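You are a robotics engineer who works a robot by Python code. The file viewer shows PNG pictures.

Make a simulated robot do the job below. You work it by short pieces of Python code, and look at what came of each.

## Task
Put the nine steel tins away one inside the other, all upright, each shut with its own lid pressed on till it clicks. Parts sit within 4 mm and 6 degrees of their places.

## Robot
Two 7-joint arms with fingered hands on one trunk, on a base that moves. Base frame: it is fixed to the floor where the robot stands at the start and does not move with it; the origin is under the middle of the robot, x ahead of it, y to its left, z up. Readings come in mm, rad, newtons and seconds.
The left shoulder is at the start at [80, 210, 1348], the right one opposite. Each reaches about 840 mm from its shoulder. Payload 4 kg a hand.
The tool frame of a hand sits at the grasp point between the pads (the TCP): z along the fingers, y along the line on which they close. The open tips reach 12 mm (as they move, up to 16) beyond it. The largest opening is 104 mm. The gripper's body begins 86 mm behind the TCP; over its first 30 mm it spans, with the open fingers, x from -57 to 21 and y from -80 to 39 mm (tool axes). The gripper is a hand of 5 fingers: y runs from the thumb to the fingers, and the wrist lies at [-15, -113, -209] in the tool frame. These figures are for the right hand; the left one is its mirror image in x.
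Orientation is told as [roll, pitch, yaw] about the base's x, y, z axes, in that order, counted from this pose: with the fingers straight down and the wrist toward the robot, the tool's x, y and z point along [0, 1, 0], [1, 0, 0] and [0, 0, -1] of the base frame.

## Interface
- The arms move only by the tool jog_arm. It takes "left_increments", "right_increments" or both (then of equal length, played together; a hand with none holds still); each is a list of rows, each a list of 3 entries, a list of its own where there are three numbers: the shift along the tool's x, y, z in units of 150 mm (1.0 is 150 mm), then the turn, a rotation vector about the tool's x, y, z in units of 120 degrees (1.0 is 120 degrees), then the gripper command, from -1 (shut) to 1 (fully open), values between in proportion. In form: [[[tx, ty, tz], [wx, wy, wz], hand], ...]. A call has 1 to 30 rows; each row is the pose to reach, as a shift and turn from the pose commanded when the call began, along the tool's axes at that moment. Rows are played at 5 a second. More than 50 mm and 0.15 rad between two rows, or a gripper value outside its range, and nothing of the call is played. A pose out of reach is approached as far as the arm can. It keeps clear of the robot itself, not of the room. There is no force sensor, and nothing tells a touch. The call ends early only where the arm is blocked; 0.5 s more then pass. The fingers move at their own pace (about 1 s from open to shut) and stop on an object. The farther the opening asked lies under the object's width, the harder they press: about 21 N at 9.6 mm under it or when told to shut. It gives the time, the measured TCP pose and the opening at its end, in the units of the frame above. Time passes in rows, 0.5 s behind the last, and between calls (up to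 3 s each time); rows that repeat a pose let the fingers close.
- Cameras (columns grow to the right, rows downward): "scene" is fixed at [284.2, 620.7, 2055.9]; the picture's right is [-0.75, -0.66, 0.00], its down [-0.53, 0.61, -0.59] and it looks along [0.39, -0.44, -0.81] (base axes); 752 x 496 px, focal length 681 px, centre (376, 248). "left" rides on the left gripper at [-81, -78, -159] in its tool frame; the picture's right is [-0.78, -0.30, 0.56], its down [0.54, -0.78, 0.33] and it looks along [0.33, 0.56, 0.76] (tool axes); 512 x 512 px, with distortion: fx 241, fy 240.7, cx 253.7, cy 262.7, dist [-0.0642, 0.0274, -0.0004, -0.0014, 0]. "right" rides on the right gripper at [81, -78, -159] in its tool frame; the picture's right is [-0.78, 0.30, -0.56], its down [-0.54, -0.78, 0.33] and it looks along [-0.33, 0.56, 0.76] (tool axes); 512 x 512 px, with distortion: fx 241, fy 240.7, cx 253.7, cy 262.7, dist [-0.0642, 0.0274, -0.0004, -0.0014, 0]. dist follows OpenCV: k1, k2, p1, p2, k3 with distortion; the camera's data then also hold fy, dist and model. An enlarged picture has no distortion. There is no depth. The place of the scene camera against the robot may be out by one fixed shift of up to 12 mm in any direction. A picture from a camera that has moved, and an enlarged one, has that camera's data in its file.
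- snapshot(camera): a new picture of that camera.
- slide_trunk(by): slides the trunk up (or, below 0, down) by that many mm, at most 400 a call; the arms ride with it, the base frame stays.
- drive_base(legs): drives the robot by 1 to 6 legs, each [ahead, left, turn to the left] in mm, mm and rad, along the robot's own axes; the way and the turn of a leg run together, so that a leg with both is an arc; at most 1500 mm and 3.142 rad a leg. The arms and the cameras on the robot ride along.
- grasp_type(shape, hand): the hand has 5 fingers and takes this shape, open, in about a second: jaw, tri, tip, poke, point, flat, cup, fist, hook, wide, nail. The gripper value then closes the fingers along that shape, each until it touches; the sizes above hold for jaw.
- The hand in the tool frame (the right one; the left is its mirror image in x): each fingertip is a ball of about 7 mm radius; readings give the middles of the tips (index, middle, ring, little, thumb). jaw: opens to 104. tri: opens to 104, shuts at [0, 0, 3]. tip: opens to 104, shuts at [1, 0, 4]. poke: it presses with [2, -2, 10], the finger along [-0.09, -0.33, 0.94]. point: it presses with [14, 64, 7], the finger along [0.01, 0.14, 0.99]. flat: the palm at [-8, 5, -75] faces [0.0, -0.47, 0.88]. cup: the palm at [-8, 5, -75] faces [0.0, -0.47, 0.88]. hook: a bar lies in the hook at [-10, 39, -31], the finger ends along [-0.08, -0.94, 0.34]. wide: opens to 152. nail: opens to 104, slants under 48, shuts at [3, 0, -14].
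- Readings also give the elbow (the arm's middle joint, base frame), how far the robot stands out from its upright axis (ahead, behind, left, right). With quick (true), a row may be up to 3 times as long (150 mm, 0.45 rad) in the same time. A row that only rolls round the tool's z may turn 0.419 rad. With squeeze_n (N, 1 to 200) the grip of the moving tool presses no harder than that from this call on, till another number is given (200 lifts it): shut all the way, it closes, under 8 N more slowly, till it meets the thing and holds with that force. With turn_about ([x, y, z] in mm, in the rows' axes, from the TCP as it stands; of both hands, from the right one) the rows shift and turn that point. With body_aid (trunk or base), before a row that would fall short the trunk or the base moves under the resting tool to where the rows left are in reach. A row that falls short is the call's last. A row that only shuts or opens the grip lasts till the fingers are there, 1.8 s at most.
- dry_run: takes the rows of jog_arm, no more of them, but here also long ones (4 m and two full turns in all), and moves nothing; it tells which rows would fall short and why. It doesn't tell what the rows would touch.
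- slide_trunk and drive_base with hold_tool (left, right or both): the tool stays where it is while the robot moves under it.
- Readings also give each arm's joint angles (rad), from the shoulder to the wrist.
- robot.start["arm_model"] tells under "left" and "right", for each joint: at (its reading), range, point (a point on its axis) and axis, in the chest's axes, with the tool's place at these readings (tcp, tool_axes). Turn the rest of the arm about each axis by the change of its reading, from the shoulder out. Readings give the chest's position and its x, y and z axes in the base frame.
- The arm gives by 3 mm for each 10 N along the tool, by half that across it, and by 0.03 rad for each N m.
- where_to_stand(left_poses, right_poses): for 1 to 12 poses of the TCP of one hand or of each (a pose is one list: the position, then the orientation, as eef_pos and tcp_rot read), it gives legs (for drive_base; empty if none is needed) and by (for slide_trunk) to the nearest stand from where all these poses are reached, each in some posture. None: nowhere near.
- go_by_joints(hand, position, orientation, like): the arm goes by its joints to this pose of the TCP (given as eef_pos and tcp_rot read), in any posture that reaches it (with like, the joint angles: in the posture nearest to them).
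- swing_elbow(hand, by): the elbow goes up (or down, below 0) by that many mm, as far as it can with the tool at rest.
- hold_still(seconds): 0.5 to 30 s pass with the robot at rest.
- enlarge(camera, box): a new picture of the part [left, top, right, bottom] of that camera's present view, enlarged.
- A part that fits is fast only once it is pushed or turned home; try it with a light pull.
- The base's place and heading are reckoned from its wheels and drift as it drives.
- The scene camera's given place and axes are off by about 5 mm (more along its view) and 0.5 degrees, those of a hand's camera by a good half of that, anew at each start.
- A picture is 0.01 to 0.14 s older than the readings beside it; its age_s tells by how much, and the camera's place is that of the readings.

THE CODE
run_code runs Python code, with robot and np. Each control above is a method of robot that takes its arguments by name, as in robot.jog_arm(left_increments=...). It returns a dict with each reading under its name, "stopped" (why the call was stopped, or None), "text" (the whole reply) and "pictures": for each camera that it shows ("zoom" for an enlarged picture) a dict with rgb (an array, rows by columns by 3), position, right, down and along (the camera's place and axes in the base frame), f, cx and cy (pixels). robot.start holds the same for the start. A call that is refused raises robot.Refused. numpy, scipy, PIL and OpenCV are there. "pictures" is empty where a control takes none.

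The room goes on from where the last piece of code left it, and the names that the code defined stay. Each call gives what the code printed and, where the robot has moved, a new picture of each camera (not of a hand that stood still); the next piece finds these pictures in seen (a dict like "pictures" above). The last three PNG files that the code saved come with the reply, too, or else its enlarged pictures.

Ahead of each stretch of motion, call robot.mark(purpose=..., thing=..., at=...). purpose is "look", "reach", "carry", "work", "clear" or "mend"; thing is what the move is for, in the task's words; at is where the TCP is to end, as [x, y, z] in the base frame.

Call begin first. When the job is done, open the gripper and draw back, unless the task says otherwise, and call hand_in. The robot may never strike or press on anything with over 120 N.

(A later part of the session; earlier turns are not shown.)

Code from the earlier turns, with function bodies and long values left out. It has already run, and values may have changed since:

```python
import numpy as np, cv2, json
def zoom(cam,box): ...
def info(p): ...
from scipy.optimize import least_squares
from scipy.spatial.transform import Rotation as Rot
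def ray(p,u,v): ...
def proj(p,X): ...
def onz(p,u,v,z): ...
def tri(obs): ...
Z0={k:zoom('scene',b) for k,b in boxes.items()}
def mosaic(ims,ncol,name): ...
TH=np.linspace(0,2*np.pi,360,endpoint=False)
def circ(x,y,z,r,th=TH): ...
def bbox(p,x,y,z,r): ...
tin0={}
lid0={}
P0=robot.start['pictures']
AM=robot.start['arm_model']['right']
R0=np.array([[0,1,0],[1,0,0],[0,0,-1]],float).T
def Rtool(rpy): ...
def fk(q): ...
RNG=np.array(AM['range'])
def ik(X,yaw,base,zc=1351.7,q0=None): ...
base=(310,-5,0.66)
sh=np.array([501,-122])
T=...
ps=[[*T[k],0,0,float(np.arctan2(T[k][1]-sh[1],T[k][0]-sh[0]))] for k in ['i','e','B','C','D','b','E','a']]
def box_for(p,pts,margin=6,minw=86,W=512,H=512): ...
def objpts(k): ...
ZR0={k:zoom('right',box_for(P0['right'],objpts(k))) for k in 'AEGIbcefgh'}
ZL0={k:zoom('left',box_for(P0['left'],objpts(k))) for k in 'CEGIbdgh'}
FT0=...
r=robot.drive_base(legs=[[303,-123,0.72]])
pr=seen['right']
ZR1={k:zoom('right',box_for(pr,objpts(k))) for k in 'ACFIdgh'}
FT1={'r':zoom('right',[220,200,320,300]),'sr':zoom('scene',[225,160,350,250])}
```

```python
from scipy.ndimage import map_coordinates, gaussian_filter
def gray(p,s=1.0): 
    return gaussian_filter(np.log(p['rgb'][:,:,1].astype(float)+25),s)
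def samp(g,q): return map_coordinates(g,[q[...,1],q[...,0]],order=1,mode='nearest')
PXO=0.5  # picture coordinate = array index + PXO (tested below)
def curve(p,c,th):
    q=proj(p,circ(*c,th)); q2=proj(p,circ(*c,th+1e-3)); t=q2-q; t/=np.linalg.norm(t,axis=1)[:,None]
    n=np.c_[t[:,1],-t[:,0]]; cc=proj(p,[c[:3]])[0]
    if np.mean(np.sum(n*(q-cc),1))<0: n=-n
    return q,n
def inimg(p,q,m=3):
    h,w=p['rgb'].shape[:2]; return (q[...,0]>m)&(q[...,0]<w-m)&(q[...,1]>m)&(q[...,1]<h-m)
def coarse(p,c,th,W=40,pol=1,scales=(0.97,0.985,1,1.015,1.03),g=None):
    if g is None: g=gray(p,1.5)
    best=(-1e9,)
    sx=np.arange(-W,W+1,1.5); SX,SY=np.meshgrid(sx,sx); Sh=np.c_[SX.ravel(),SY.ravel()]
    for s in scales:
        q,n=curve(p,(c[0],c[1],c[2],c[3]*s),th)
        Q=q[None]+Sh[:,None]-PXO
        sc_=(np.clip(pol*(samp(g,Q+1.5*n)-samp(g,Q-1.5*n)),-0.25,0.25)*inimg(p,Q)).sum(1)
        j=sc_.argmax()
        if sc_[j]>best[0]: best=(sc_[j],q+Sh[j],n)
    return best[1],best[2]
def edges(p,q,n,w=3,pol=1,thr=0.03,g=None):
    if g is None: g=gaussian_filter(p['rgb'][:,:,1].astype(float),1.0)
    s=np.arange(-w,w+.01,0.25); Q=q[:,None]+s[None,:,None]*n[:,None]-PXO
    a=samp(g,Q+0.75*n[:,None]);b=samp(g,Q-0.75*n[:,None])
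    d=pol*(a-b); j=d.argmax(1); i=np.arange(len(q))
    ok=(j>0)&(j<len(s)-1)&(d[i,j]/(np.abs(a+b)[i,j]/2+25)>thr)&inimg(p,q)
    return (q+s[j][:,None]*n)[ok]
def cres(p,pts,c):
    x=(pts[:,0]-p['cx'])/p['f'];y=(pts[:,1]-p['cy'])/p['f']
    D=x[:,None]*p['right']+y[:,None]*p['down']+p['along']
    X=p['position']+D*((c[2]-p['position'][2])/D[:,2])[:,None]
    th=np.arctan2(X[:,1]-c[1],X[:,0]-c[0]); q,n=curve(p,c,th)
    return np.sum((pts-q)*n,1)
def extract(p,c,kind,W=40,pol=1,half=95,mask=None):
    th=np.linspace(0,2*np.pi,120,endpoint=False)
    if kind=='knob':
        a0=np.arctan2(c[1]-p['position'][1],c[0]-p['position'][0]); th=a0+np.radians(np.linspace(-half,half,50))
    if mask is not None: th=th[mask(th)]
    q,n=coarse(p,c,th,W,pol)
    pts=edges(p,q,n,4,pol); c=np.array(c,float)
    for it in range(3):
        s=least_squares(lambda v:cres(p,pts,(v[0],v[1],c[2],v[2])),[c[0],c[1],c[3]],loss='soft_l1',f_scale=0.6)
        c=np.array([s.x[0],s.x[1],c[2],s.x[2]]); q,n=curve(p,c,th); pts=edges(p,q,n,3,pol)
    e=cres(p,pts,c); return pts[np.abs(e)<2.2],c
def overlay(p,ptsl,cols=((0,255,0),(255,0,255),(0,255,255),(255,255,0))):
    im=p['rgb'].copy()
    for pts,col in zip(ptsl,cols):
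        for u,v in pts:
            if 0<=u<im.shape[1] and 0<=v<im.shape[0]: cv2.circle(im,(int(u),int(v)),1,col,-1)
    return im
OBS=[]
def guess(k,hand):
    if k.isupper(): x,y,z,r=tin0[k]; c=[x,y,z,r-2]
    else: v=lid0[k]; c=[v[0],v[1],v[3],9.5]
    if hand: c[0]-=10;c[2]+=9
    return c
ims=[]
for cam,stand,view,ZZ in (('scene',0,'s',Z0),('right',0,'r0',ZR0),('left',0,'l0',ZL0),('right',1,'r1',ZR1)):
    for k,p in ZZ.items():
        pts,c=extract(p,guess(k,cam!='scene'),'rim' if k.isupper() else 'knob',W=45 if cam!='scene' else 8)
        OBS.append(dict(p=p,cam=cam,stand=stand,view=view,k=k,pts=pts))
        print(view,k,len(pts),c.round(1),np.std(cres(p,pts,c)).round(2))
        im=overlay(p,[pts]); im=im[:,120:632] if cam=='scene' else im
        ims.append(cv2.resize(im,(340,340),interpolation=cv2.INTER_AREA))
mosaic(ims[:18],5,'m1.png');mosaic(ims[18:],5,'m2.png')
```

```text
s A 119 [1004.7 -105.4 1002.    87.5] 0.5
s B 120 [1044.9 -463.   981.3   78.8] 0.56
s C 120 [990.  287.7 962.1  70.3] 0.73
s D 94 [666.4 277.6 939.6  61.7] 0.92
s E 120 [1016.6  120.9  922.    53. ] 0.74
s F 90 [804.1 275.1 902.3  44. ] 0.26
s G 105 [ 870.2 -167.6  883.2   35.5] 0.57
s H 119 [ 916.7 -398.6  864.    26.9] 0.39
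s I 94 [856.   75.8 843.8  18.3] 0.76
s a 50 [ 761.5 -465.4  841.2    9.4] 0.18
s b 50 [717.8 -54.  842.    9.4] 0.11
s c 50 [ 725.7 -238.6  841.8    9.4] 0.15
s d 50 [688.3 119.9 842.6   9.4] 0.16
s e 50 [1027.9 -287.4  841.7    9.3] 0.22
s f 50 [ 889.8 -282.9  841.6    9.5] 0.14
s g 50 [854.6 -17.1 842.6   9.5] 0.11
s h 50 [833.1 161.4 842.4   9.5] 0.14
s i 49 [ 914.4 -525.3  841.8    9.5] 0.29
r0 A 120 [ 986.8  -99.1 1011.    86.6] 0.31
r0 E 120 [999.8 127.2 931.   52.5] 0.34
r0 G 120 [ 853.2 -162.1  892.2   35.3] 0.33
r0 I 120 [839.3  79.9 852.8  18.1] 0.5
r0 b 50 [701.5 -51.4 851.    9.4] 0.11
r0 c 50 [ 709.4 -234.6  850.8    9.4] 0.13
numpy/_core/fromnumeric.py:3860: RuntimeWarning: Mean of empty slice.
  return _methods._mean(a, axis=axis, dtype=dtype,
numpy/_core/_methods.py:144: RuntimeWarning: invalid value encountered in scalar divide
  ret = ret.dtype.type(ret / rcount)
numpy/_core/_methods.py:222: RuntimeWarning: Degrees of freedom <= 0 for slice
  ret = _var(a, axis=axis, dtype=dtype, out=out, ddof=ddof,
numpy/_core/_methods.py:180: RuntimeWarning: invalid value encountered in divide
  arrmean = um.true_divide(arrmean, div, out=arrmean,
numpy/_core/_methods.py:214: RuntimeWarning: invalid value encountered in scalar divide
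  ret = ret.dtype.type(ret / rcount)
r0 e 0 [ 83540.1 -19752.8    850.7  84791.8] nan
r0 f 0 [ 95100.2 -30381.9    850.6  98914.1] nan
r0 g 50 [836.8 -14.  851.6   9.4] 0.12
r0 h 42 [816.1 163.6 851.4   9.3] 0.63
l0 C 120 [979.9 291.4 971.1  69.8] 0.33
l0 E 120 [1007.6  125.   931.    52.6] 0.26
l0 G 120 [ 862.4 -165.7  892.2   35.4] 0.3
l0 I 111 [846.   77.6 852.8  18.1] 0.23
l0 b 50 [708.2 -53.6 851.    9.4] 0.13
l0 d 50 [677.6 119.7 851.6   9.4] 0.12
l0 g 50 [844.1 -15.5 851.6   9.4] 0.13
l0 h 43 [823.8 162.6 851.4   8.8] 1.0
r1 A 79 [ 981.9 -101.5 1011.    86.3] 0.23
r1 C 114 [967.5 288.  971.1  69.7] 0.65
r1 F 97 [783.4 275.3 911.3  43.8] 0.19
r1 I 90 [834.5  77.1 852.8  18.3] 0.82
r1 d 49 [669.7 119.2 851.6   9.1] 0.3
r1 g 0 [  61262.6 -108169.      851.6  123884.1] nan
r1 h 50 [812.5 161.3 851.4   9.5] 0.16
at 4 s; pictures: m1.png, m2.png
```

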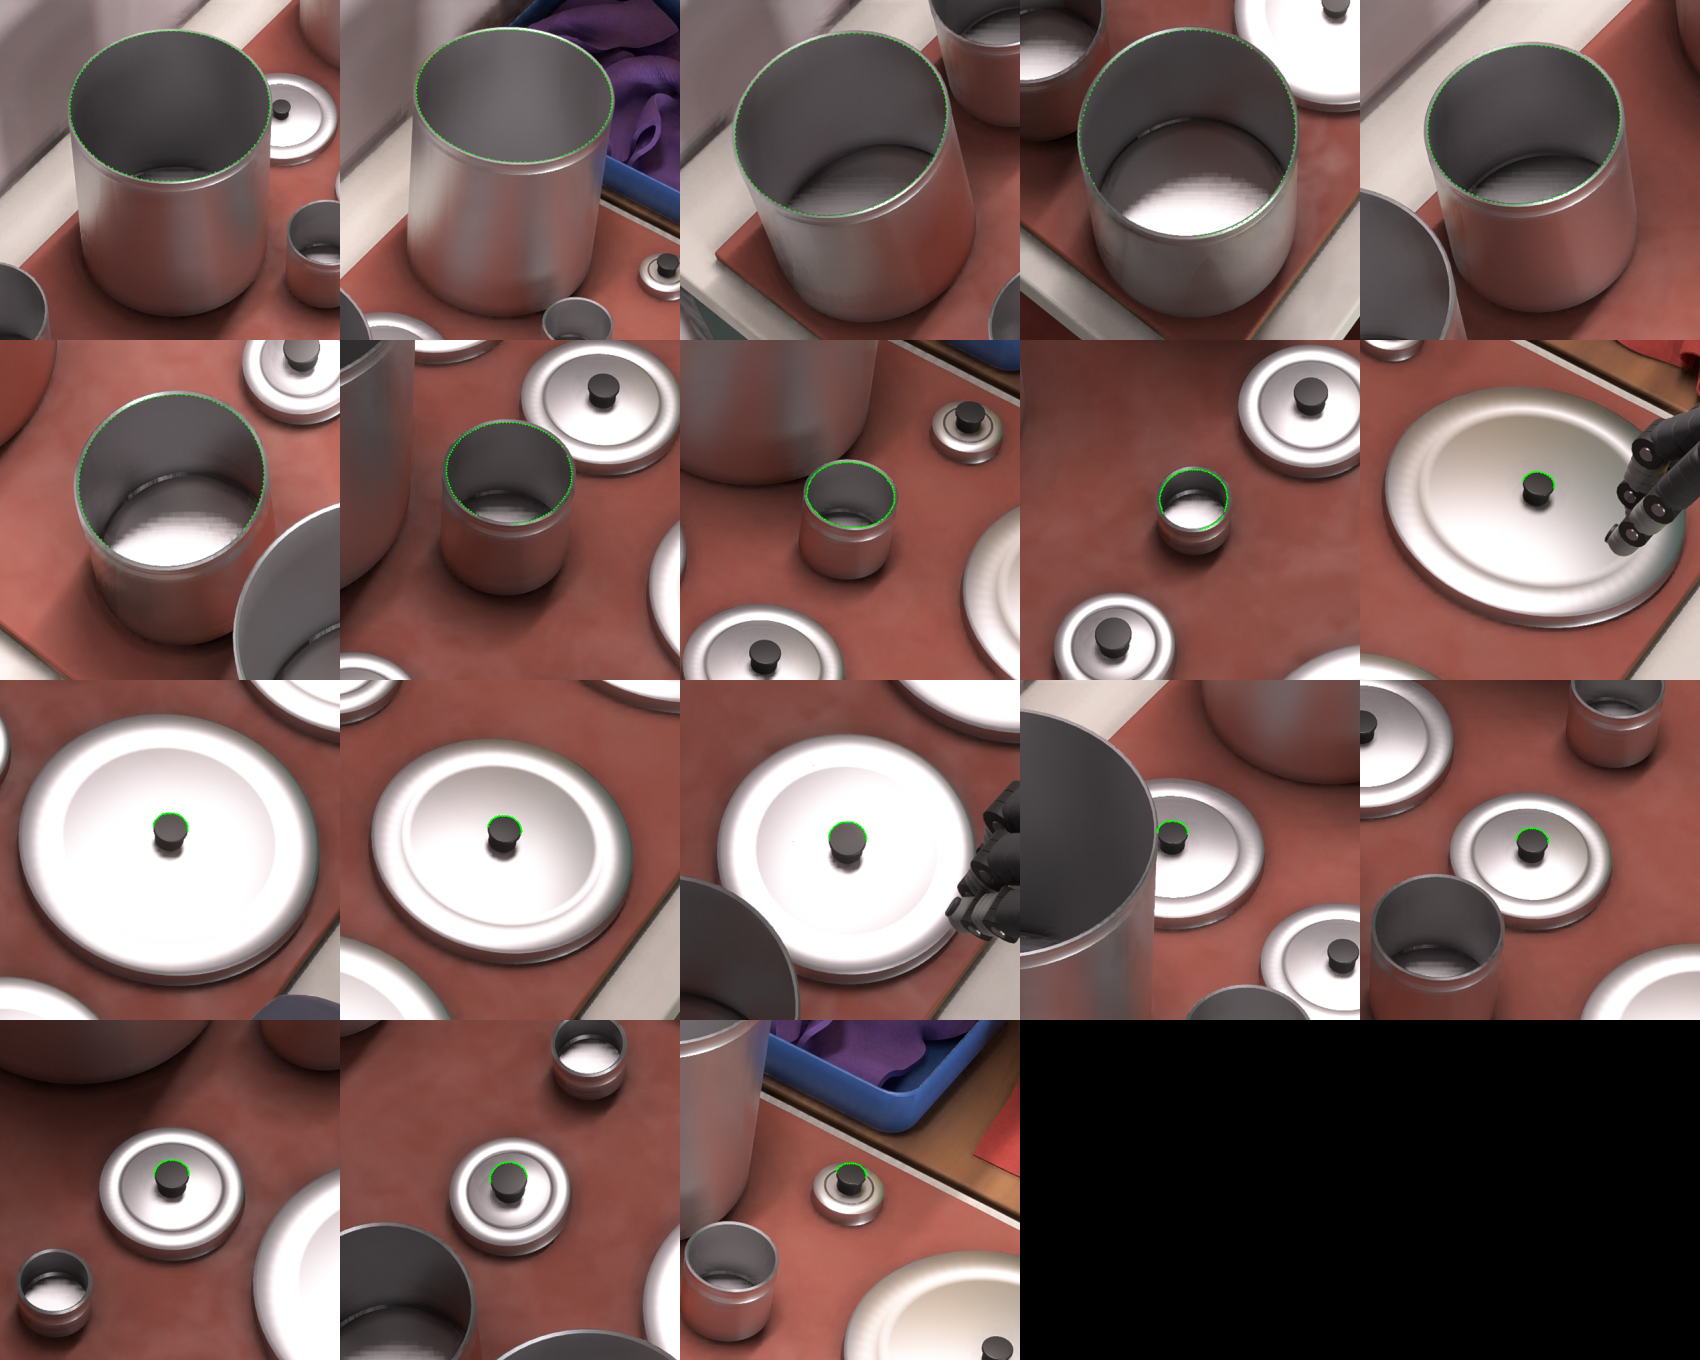

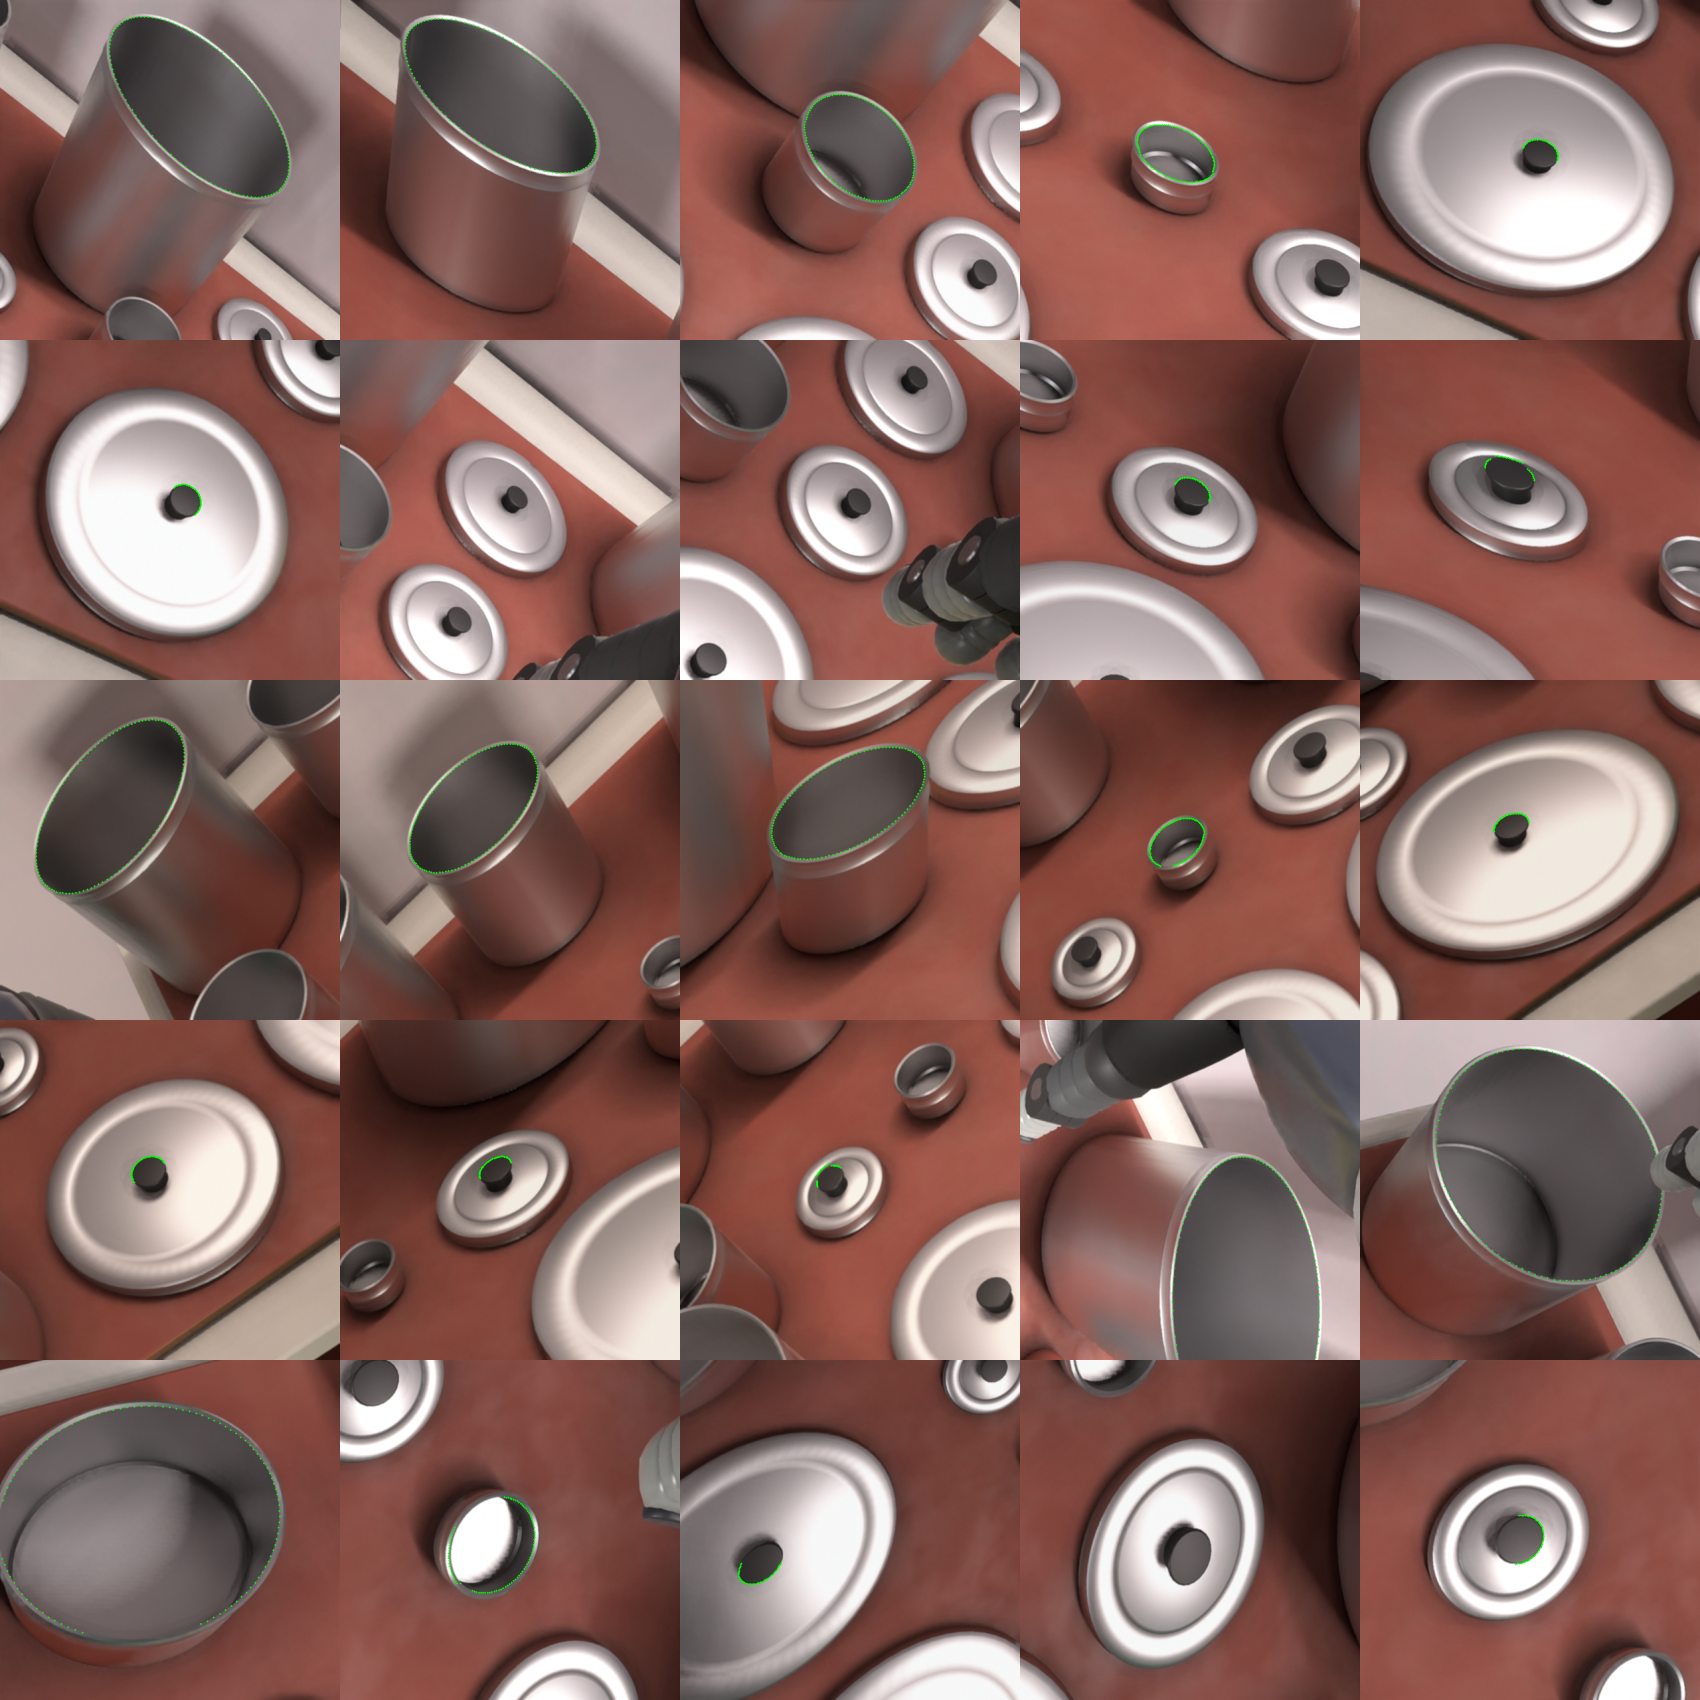

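```python
ORD='IHGFEDCBA'
PAR={}; SIG={}; PRI={}
def addp(n,v,s,pri=None):
    PAR[n]=np.atleast_1d(np.array(v,float)); SIG[n]=np.broadcast_to(np.array(s,float),PAR[n].shape).copy(); PRI[n]=PAR[n].copy() if pri is None else np.array(pri,float)
for k in ORD: addp(k,[tin0[k][0]-18,tin0[k][1]],200); addp(k.lower(),[lid0[k.lower()][0]-18,lid0[k.lower()][1]],200); addp('d'+k,[0,0],[0.5,0.15])
addp('geo',[852,19.8,18.2,8.6,851,9.4],[50,5,5,2,50,2])
addp('scene',[0]*6,[9,9,9,.01,.01,.01]); addp('right',[0]*6,[2,2,2,.005,.005,.005]); addp('left',[0]*6,[2,2,2,.005,.005,.005]); addp('st0',[0]*3,[10,10,.02])
def model(k,P=PAR):
    g=P['geo']; b=k[0]
    if b.isupper():
        i=ORD.index(b); return np.array([*P[k],g[0]+i*g[1]+P['d'+b][0],g[2]+i*g[3]+P['d'+b][1]])
    return np.array([*P[k],g[4],g[5]])
def corr(p,cam,stand=1,view=None,P=PAR):
    R=np.c_[p['right'],p['down'],p['along']]; t=np.array(p['position'],float)
    U,_,V=np.linalg.svd(R);R=U@V
    d=P[cam]; t=t+R@d[:3]; R=R@Rot.from_rotvec(d[3:]).as_matrix()
    if view in P:
        d=P[view]; t=t+d[:3]; R=Rot.from_rotvec(d[3:]).as_matrix()@R
    if stand==0 and cam!='scene':
        d=P['st0'];Rz=Rot.from_euler('z',d[2]).as_matrix(); t=Rz@t+[d[0],d[1],0]; R=Rz@R
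    q=dict(p); q.update(position=t,right=R[:,0],down=R[:,1],along=R[:,2]); return q
VS=[.4,.4,.4,.001,.001,.001]
for v in ('r0','l0','r1'): addp(v,[0]*6,VS)
def ores(o,P):
    pts=o['pts'][::max(1,len(o['pts'])//24)]
    w=(8 if o['k'][0].isupper() else 4)/len(pts)
    sig=np.hypot(0.4,0.08*o['p']['f']/np.linalg.norm(model(o['k'],PAR)[:3]-o['p']['position']))
    return cres(corr(o['p'],o['cam'],o['stand'],o['view'],P),pts,model(o['k'],P))*np.sqrt(w)/sig
def BA(it=6,verbose=True):
    names=list(PAR); off=np.cumsum([0]+[len(PAR[n]) for n in names]); ix={n:np.arange(off[i],off[i+1]) for i,n in enumerate(names)}
    sig=np.concatenate([SIG[n] for n in names]); pri=np.concatenate([PRI[n] for n in names])
    for _ in range(it):
        x=np.concatenate([PAR[n] for n in names]); Hh=np.diag(1/sig**2); gg=(x-pri)/sig**2
        for o in OBS:
            if len(o['pts'])<12: continue
            dep=[o['k'],'geo',o['cam']]+(['d'+o['k'][0]] if o['k'][0].isupper() else [])+([o['view']] if o['view'] in PAR else [])+(['st0'] if o['stand']==0 and o['cam']!='scene' else [])
            r0=ores(o,PAR); cols=[];J=[]
            for n in dep:
                for j in range(len(PAR[n])):
                    h=1e-5 if SIG[n][j]<0.05 else 1e-2
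                    P=dict(PAR);P[n]=PAR[n].copy();P[n][j]+=h
                    J.append((ores(o,P)-r0)/h);cols.append(ix[n][j])
            J=np.array(J).T; w=1/np.sqrt(1+(r0/1.0)**2) if _>1 else np.ones(len(r0))
            Hh[np.ix_(cols,cols)]+=J.T@(J*w[:,None]); gg[cols]+=J.T@(r0*w)
        x=x-np.linalg.solve(Hh,gg)
        for n in names: PAR[n]=x[ix[n]]
    sd=np.sqrt(np.diag(np.linalg.inv(Hh)))
    global SD; SD={n:sd[ix[n]] for n in names}
    if verbose:
        for n in ('geo','scene','right','left','st0'): print(n,PAR[n].round(4),'+-',SD[n].round(4))
def rep(sel=lambda o:True):
    print(' '.join(f"{o['view']}{o['k']}:{np.sqrt(np.mean(cres(corr(o['p'],o['cam'],o['stand'],o['view']),o['pts'],model(o['k']))**2)):.2f}" for o in OBS if len(o['pts'])>=12 and sel(o)))
np.set_printoptions(suppress=True,linewidth=160)
BA(); rep()
for o in OBS:
    if len(o['pts'])<12:
        o['pts'],c=extract(corr(o['p'],o['cam'],o['stand'],o['view']),model(o['k']),'knob',W=4)
BA(4); rep()
for k in ORD: print(k,model(k).round(1),SD[k].round(1),k.lower(),model(k.lower()).round(1))
```

```text
geo [857.6234  19.5492  17.9148   8.4822 854.3476   9.2785] +- [3.7243 0.1665 0.1626 0.0655 3.7249 0.0746]
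scene [ 2.1746 -5.1396  0.3341 -0.0082  0.0079 -0.0057] +- [2.387  1.8783 6.5691 0.0009 0.002  0.0027]
right [ 0.6397 -2.2046 -0.0244 -0.0022 -0.0004 -0.0012] +- [1.6136 1.5302 1.5622 0.0019 0.0015 0.0025]
left [ 1.7329  1.4987 -0.2192 -0.      0.0002  0.0037] +- [1.5293 1.5733 1.4572 0.0022 0.0016 0.0026]
st0 [-2.9826  1.6781 -0.0004] +- [2.149  2.553  0.0016]
sA:0.23 sB:0.24 sC:0.41 sD:0.84 sE:0.55 sF:0.17 sG:0.39 sH:0.34 sI:0.65 sa:0.18 sb:0.22 sc:0.16 sd:0.18 se:0.25 sf:0.17 sg:0.18 sh:0.33 si:0.32 r0A:0.34 r0E:0.36 r0G:0.40 r0I:0.57 r0b:0.19 r0c:0.18 r0g:0.16 r0h:0.67 l0C:0.42 l0E:0.35 l0G:0.34 l0I:0.47 l0b:0.31 l0d:0.54 l0g:0.14 l0h:1.65 r1A:0.31 r1C:0.63 r1F:0.17 r1I:1.19 r1d:0.51 r1h:0.37
geo [857.7521  19.5265  17.9165   8.4778 854.4869   9.2819] +- [3.7172 0.1655 0.1625 0.0654 3.7186 0.0735]
scene [ 2.3619 -5.3068  0.5522 -0.0084  0.0078 -0.0056] +- [2.3535 1.7977 6.5426 0.0008 0.002  0.0027]
right [ 0.6919 -2.273  -0.0363 -0.0024 -0.0008 -0.001 ] +- [1.6111 1.528  1.5607 0.0019 0.0014 0.0025]
left [ 1.7723  1.574  -0.2029 -0.0001  0.0003  0.0037] +- [1.5242 1.5718 1.4565 0.0021 0.0016 0.0026]
st0 [-2.8268  1.8177 -0.0005] +- [2.1267 2.5303 0.0015]
sA:0.23 sB:0.24 sC:0.41 sD:0.84 sE:0.54 sF:0.17 sG:0.38 sH:0.34 sI:0.65 sa:0.18 sb:0.23 sc:0.15 sd:0.18 se:0.28 sf:0.16 sg:0.16 sh:0.32 si:0.31 r0A:0.37 r0E:0.38 r0G:0.41 r0I:0.61 r0b:0.19 r0c:0.15 r0e:0.19 r0f:0.13 r0g:0.21 r0h:0.68 l0C:0.43 l0E:0.35 l0G:0.35 l0I:0.51 l0b:0.32 l0d:0.53 l0g:0.17 l0h:1.63 r1A:0.31 r1C:0.62 r1F:0.17 r1I:1.14 r1d:0.52 r1g:0.26 r1h:0.37
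I [833.4  78.8 857.6  18. ] [2.3 2.2] i [ 891.2 -513.7  854.5    9.3]
H [ 893.3 -388.1  877.3   26.4] [3.3 5.1] h [811.9 162.4 854.5   9.3]
G [ 847.7 -160.5  896.7   34.8] [2.6 3.6] g [833.  -13.6 854.5   9.3]
F [782.6 275.5 916.7  43.3] [1.9 1.6] f [ 867.  -274.9  854.5    9.3]
E [990.6 124.7 935.8  51.7] [3.1 2.2] e [1002.  -277.9  854.5    9.3]
D [647.4 278.2 955.6  60.6] [1.5 1.5] d [669.5 120.7 854.5   9.3]
C [965.3 288.3 974.8  68.8] [2.9 1.9] c [ 706.  -232.8  854.5    9.3]
B [1018.6 -448.1  994.4   77.2] [4.  5.6] b [698.3 -50.7 854.5   9.3]
A [ 980.3  -98.1 1013.9   85.7] [3.2 3.3] a [ 741.  -455.8  854.5    9.3]
at 4 s; pictures: none, as the robot has not moved
```

```python
from scipy.interpolate import PchipInterpolator
LAST=r
def meas(r=None):
    r=r or LAST; return np.array(r['right_eef_pos'],float),Rtool(r['right_tcp_rot'])
def gv(w): return float(np.clip(w/52-1,-1,1))
def spheres(w):
    h=w/2+7
    S=[(9,h,5,8),(-9,h,5,8),(9,h+10,-15,11),(-9,h+10,-15,11),(9,max(h+12,42),-38,12),(-9,max(h+12,42),-38,12),(9,28,-75,14),(-9,28,-75,14),
       (0,-h,4,8),(0,-h-10,-20,12),(0,-h/2-35,-50,15),(0,-58,-80,21),(-27,30,-42,12),(-45,25,-46,12),(-27,5,-40,12),(-42,0,-45,12),
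       (-42,20,-95,18),(3,20,-95,18),(-40,-20,-115,22),(3,-20,-115,22),(-15,-68,-150,45),(-15,-113,-209,58),(86,-86,-170,30)]
    return np.array(S,float)
TINS={k:None for k in ORD}
def tins_now():
    out={}
    for k in TINS:
        c=model(TINS[k] or k); out[k]=(c[0],c[1],c[2],c[3]+2.5)
    return out
def cyl_d(P,c):
    dr=np.hypot(P[:,0]-c[0],P[:,1]-c[1])-c[3]; dz=P[:,2]-c[2]
    return np.where((dr>0)&(dz>0),np.hypot(dr,dz),np.maximum(dr,dz))
def clear(X,R,w,load=None,skip=()):
    S=spheres(w); P=S[:,:3]@R.T+X; best=(1e9,None)
    for k,c in tins_now().items():
        if k in skip: continue
        d=cyl_d(P,c)-S[:,3]; j=d.argmin()
        if d[j]<best[0]: best=(round(d[j]),k,int(j))
        if load is not None:
            dl=cyl_d(np.array([[X[0],X[1],X[2]-load[1]]]),(c[0],c[1],c[2],c[3]+load[0]))[0]
            if dl<best[0]: best=(round(dl),k,'load')
    return best
def path(wps,step=42,astep=0.12,ease=(True,True),start=None,nmin=1):
    # wps: [x,y,z,yaw_deg,width]; start from the measured pose
    X,R=start or meas(); y0=np.degrees(Rot.from_matrix(R@R0.T).as_euler('xyz')[2])
    W=np.array([[*X,y0,WCMD]]+[list(w) for w in wps],float)
    seg=np.maximum(np.maximum(np.linalg.norm(np.diff(W[:,:3],axis=0),axis=1),np.abs(np.radians(np.diff(W[:,3])))/astep*step),1e-3)
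    s=np.r_[0,np.cumsum(seg)]; f=PchipInterpolator(s,W) if len(W)>2 else (lambda t:W[0]+np.outer(t/s[-1],W[1]-W[0]))
    D=f(np.linspace(0,s[-1],600)); dl=np.maximum(np.linalg.norm(np.diff(D[:,:3],axis=0),axis=1),np.abs(np.radians(np.diff(D[:,3])))/astep*step)+1e-9
    L=np.r_[0,np.cumsum(dl)]; n=nmin
    while True:
        v=np.ones(n)
        for j,a in enumerate((0.35,0.7)):
            if ease[0] and j<n: v[j]=min(v[j],a)
            if ease[1] and j<n: v[n-1-j]=min(v[n-1-j],a)
        if v.sum()*step>=L[-1]: break
        n+=1
    t=np.cumsum(v)/v.sum()*L[-1]
    return np.array([np.interp(t,L,D[:,j]) for j in range(5)]).T
TILT=np.eye(3)
def rows_of(Pth,start=None,tilt=None):
    X,R=start or meas(); rows=[]; n=len(Pth)
    for i,(x,y,z,yaw,w) in enumerate(Pth):
        Rt=Rtool([0,0,np.radians(yaw)])@(TILT if tilt is None else tilt)
        rows.append([[float(a) for a in R.T@(np.array([x,y,z])-X)/150],[float(a) for a in Rot.from_matrix(R.T@Rt).as_rotvec()/np.radians(120)],gv(w)])
    return rows
def check(Pth,load=None,skip=(),dry=True):
    cl=[clear(p[:3],Rtool([0,0,np.radians(p[3])]),max(p[4],19),load,skip) for p in Pth]
    j=int(np.argmin([c[0] for c in cl])); print(len(Pth),'rows; least clearance',cl[j],'at',Pth[j].round())
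    if dry: print(robot.dry_run(right_increments=rows_of(Pth))['text'])
def show(r):
    print('t',r['time_s'],'stop',r['stopped'],'pos',r['right_eef_pos'],'rot',r['right_tcp_rot'],'w',r['right_width'],'\n tips',[r['right_fingertips'][i] for i in (0,1,4)],'q',r['right_joint angles'],'elbow',r['right_elbow'],'chest',r['chest position'],'base',r['robot x, y, heading'])
WCMD=104
def run(Pth,start=None,tilt=None,**kw):
    global LAST,WCMD
    r=robot.jog_arm(right_increments=rows_of(Pth,start,tilt),**kw); LAST=r; WCMD=Pth[-1][4]; show(r)
    print(' err',(np.array(r['right_eef_pos'])-Pth[-1][:3]).round(1)); return r
xi=model('i')
Pth=path([[860,-130,1075,0,70],[880,-400,985,-28,48],[xi[0],xi[1],900,-35,42]])
check(Pth)
```

```text
20 rows; least clearance (3, 'B', 4) at [ 885. -449.  955.  -31.   45.]
every row is in reach
right fingertips at the last pose, as now bent (base frame): [[944.0, -539.0, 898.0], [934.0, -555.0, 897.0], [870.0, -529.0, 956.0], [864.0, -538.0, 962.0], [842.0, -479.0, 899.0]]
at 4 s; pictures: scene
```

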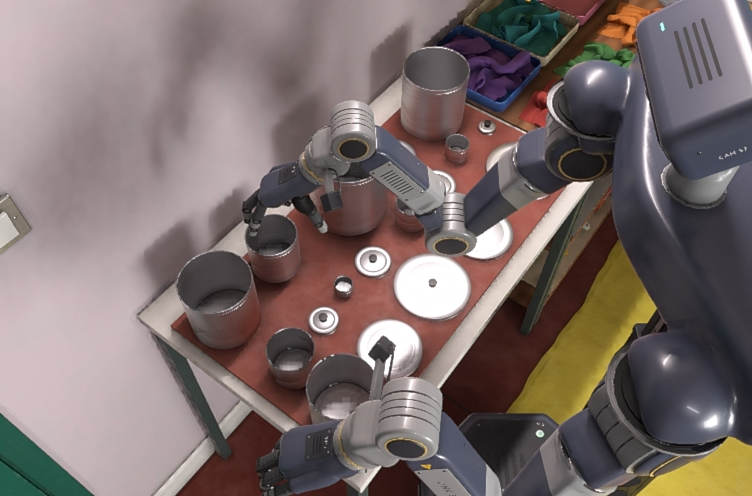

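```python
Pth=path([[845,-130,1075,0,70],[848,-400,985,-30,48],[xi[0],xi[1],900,-38,42]])
check(Pth,dry=False)
print(clear(np.array([xi[0],xi[1],855]),Rtool([0,0,np.radians(-38)]),42))
robot.mark(purpose='reach',thing='lid of the smallest tin',at=[float(xi[0]),float(xi[1]),855])
r=run(Pth)
```

```text
20 rows; least clearance (26, 'B', 4) at [ 875. -484.  927.  -36.   43.]
(31, 'B', 4)
t 8.8 stop None pos [891.7, -511.9, 901.2] rot [0.002, -0.002, -0.663] w 43.5 
 tips [[8.8, 28.8, 4.3], [-8.6, 28.5, 3.6], [-0.3, -29.4, 3.3]] q [1.309, 0.597, 0.567, 1.052, -0.01, -0.984, -0.496] elbow [649.2, -187.1, 1092.6] chest [322.5, -7.9, 1349.7] base [319.0, -5.4, 0.722]
 err [0.5 1.8 1.2]
at 9 s; pictures: scene, right
```

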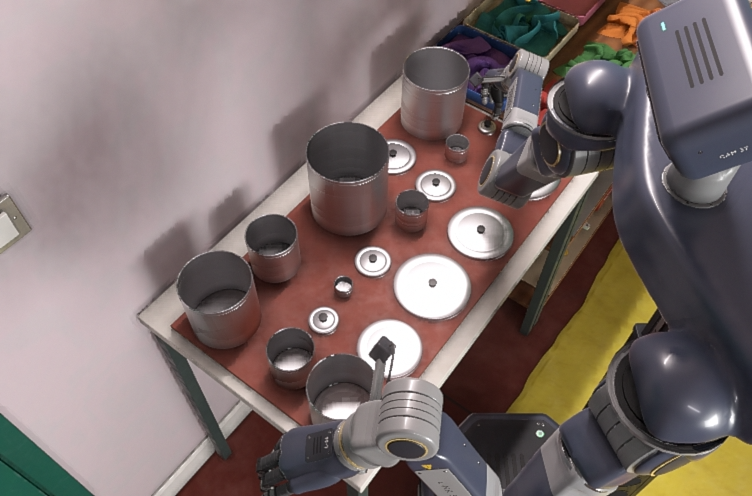

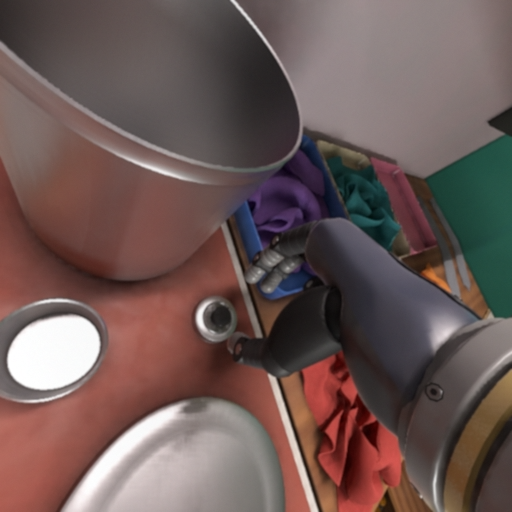

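```python
def cpts(k):
    c=model(k); return circ(c[0],c[1],c[2],c[3]+(3 if k[0].isupper() else 2))
def look(view,keys,cam='right',W=25,masks={},add=True):
    pic=seen[cam]; ims=[]
    if cam!='scene' and view not in PAR: addp(view,[0]*6,VS)
    for k in keys:
        pc=corr(pic,cam,1,view)
        p=zoom(cam,box_for(pc,cpts(k),8,*( (86,512,512) if cam!='scene' else (84,752,496))))
        pts,c=extract(corr(p,cam,1,view),model(k),'rim' if k[0].isupper() else 'knob',W=W,mask=masks.get(k))
        print(view,k,len(pts),c.round(1),'model',model(k).round(1),np.std(cres(corr(p,cam,1,view),pts,c)).round(2))
        if add: OBS.append(dict(p=p,cam=cam,stand=1,view=view,k=k,pts=pts))
        im=overlay(p,[pts]); ims.append(im[:,120:632] if cam=='scene' else im)
    return ims
ims=look('r2',['i','H','B'],W=35)
f2=zoom('right',[190,230,330,370]); s2=zoom('scene',[430,55,555,140])
mosaic(ims+[f2['rgb'],s2['rgb'][:,100:612]],3,'m1.png')
```

```text
r2 i 46 [ 893.7 -513.5  854.5    9.4] model [ 891.2 -513.7  854.5    9.3] 0.4
r2 H 72 [ 894.9 -387.4  877.3   26.9] model [ 893.3 -388.1  877.3   26.4] 0.77
r2 B 64 [1020.7 -448.   994.4   77.1] model [1018.6 -448.1  994.4   77.2] 0.19
at 9 s; pictures: m1.png
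```

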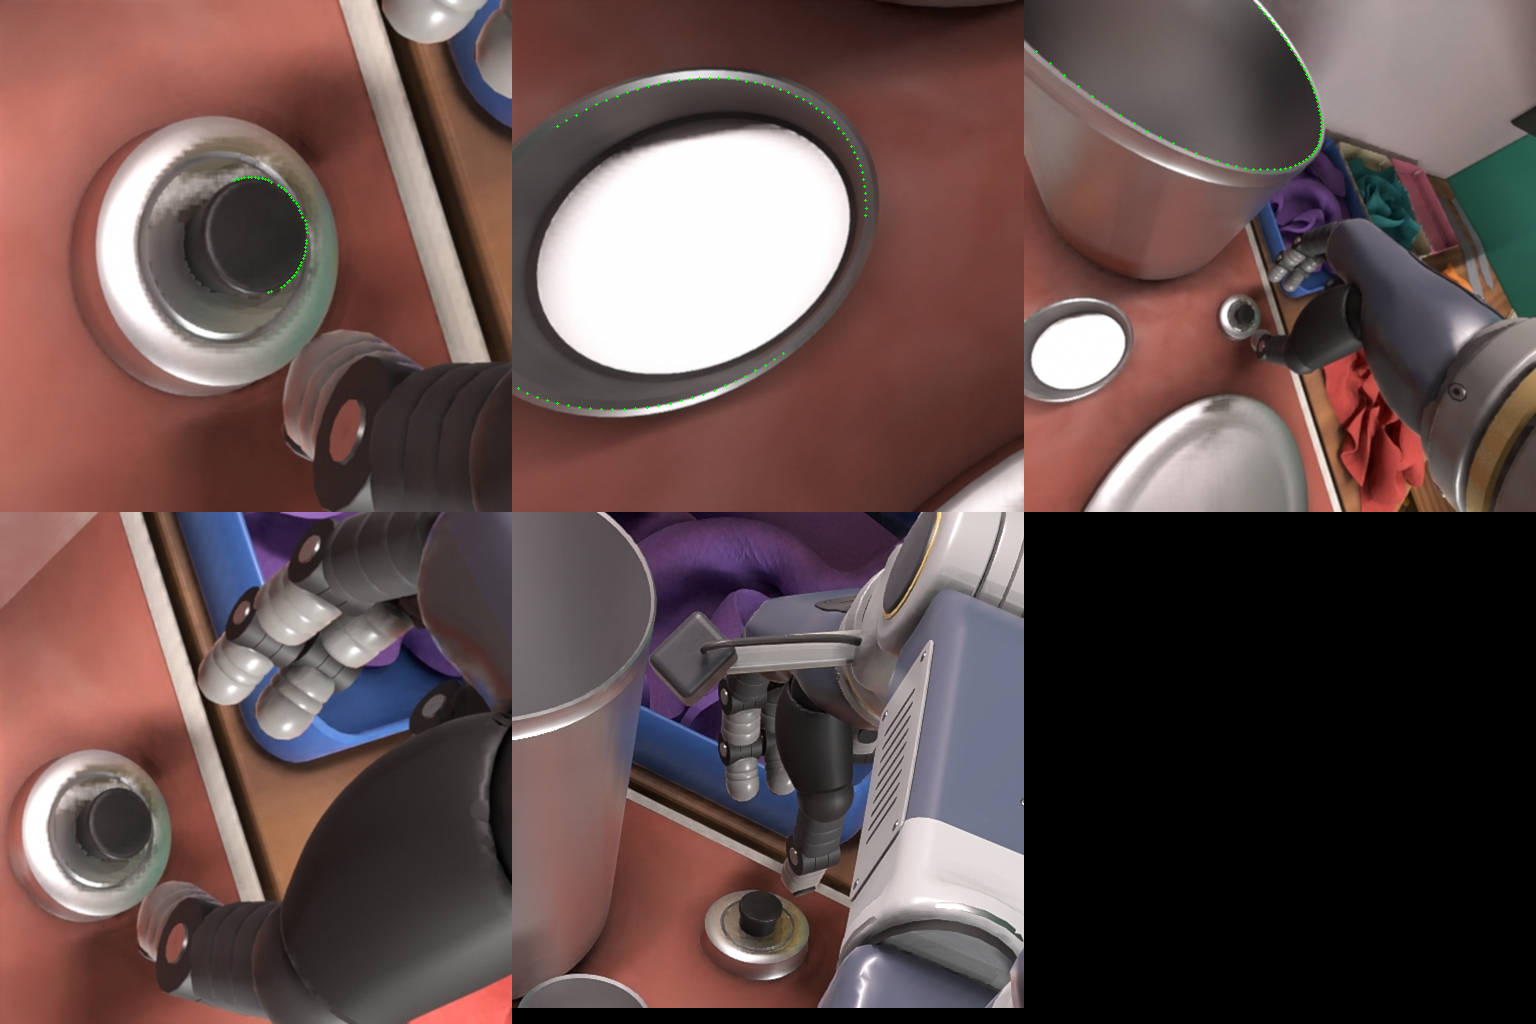

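```python
BA(3); rep(lambda o:o['view']=='r2')
print(model('i'),SD['i'])
def tipsw(r,side='right'):
    X=np.array(r[side+'_eef_pos']);R=Rtool(r[side+'_tcp_rot']); return np.array(r[side+'_fingertips'])@R.T+X
def drawtips(p,pc,r,up=2,side='right'):
    im=cv2.resize(p['rgb'],None,fx=up,fy=up,interpolation=cv2.INTER_CUBIC)
    for T_ in tipsw(r,side)[[0,1,4]]:
        d=T_-pc['position'];d/=np.linalg.norm(d);a=np.cross(d,[0,0,1]);a/=np.linalg.norm(a);b=np.cross(d,a)
        q=proj(pc,T_+7*(np.outer(np.cos(TH[::6]),a)+np.outer(np.sin(TH[::6]),b)))*up
        for u,v in q: cv2.circle(im,(int(u),int(v)),1,(0,255,0),-1)
    return im
f3=zoom('right',[220,245,306,331+0]); f4=zoom('right',[205,305,291,391]); s3=zoom('scene',[450,75,533,130])
mosaic([drawtips(f3,corr(f3,'right',1,'r2'),LAST,1.5),drawtips(f4,corr(f4,'right',1,'r2'),LAST,1.5),drawtips(s3,corr(s3,'scene'),LAST,1.5)[:,150:918],],2,'m1.png')
```

```text
geo [858.2348  19.4808  18.0207   8.4598 854.7339   9.2795] +- [1.6865 0.0832 0.103  0.0264 1.6781 0.0355]
scene [ 4.058  -5.7586  1.1945 -0.0081  0.0064 -0.007 ] +- [1.9621 1.5357 2.4479 0.0007 0.0014 0.0019]
right [ 1.0197 -1.7266 -0.035  -0.0019 -0.0005 -0.0015] +- [1.2053 0.9939 1.2972 0.0014 0.0011 0.0018]
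left [ 2.3304  1.5656 -0.6033 -0.0001  0.0001  0.0032] +- [1.2851 1.2668 1.2989 0.0019 0.0014 0.0021]
st0 [-1.817   0.7625  0.0007] +- [1.0101 1.485  0.0014]
r2i:0.48 r2H:0.91 r2B:0.19
[ 892.98176788 -513.85467394  854.73390889    9.27946508] [1.19232835 1.30606405]
at 9 s; pictures: m1.png
```

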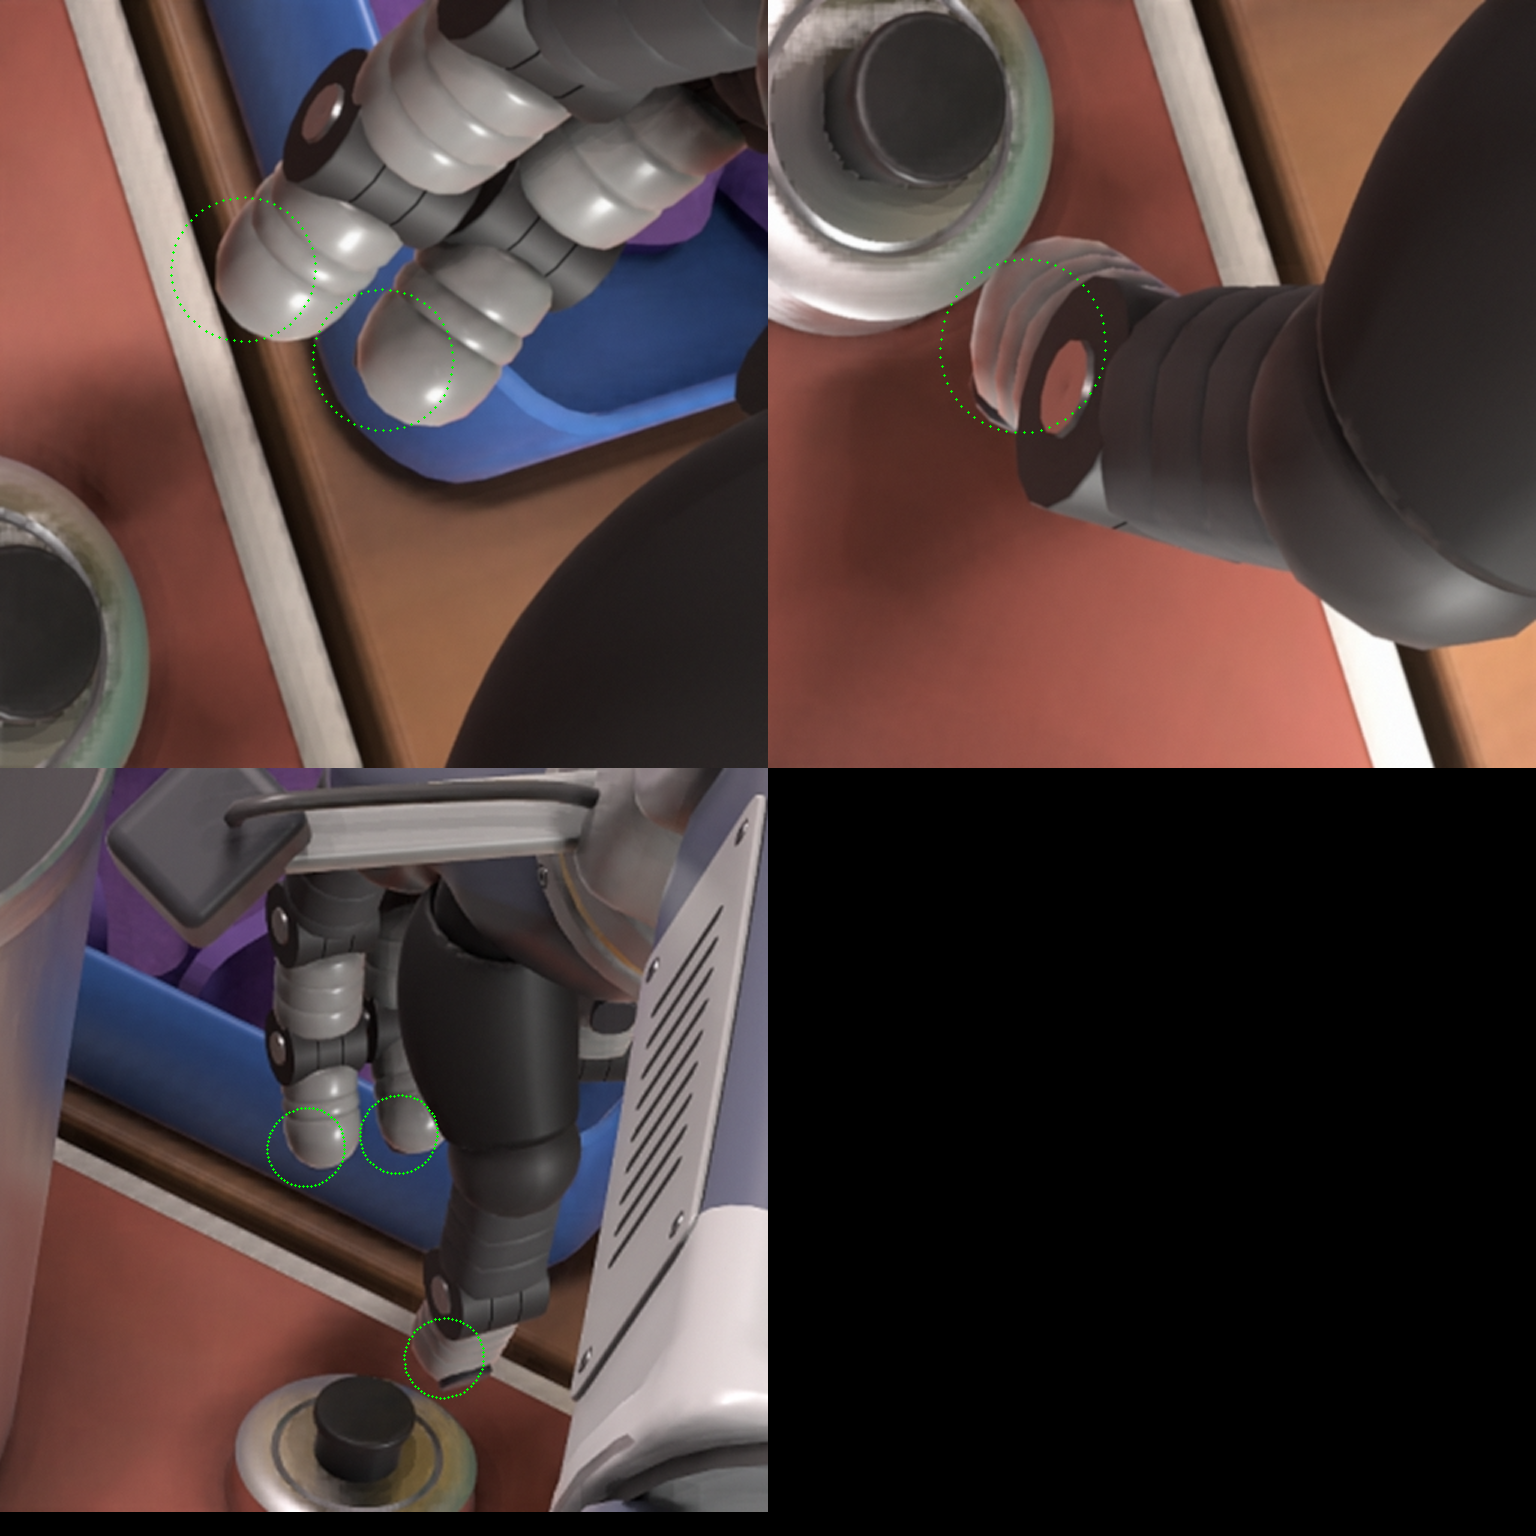

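```python
def camintool(p,pos,rot):
    R=Rtool(rot); return (R.T@(p['position']-np.array(pos))).round(1), (R.T@np.c_[p['right'],p['down'],p['along']]).T.round(4).ravel()
print(camintool(P0['right'],robot.start['right_eef_pos'],robot.start['right_tcp_rot']))
print(camintool(pr,[849.7,185.7,1139.3],[0.004,0.001,0.72]))
print(camintool(seen['right'],LAST['right_eef_pos'],LAST['right_tcp_rot']))
print(camintool(corr(seen['right'],'right',1,'r2'),LAST['right_eef_pos'],LAST['right_tcp_rot']))
for v in ('r0','l0','r1','r2'): print(v,PAR[v].round(4))
sn=robot.snapshot(camera='right'); print(sn['text']); info(sn['pictures']['right'])
r1=dict(right_eef_pos=[849.7,185.7,1139.3],right_tcp_rot=[0.004,0.001,0.72],right_fingertips=[[9.0, 57.7, 2.8], [-8.3, 59.6, 4.5], [-24.9, -8.1, -54.7], [-36.0, -8.4, -61.3], [0.3, -59.3, 1.9]])
mosaic([drawtips(FT1['sr'],corr(FT1['sr'],'scene'),r1,1),drawtips(FT1['r'],corr(FT1['r'],'right',1,'r1'),r1,1),drawtips(FT0['rt'],corr(FT0['rt'],'right',1,'r0'),robot.start,1),drawtips(FT0['r'],corr(FT0['r'],'right',1,'r0'),robot.start,1)],2,'m1.png')
```

```text
(array([  81.1,  -79.3, -160.4]), array([-0.7766,  0.2966, -0.5557, -0.535 , -0.7763,  0.3332, -0.3325,  0.5562,  0.7616]))
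(array([  81.7,  -78.3, -159.8]), array([-0.774 ,  0.2975, -0.559 , -0.5369, -0.7762,  0.3304, -0.3356,  0.5559,  0.7605]))
(array([  80. ,  -77.9, -159.9]), array([-0.7765,  0.2962, -0.5563, -0.5345, -0.7769,  0.3325, -0.3337,  0.5554,  0.7616]))
(array([  80.1,  -76.3, -161. ]), array([-0.776 ,  0.2967, -0.5566, -0.5344, -0.778 ,  0.3303, -0.3351,  0.5538,  0.7622]))
r0 [ 0.0832  0.0457 -0.0415 -0.0013 -0.0006 -0.0001]
l0 [-0.0861 -0.0445 -0.0497  0.0001  0.0001 -0.0001]
r1 [ 0.0441 -0.0109  0.1932  0.0004  0.0018  0.0011]
r2 [-0.0367  0.0212 -0.1034 -0.0004 -0.0001 -0.001 ]
taken
{'position': array([ 879.1, -401. , 1061.1]), 'right': array([-0.246 , -0.7945,  0.5553]), 'down': array([-0.9404,  0.057 , -0.3351]), 'along': array([ 0.2345, -0.6046, -0.7612]), 'f': 241.0, 'cx': 253.7, 'cy': 262.7, 'fy': 240.7, 'dist': array([-0.0642,  0.0274, -0.0004, -0.0014,  0.    ]), 'model': 'radial', 'age_s': 0.102, 'rgb': (512, 512, 3)}
at 9 s; pictures: m1.png
```

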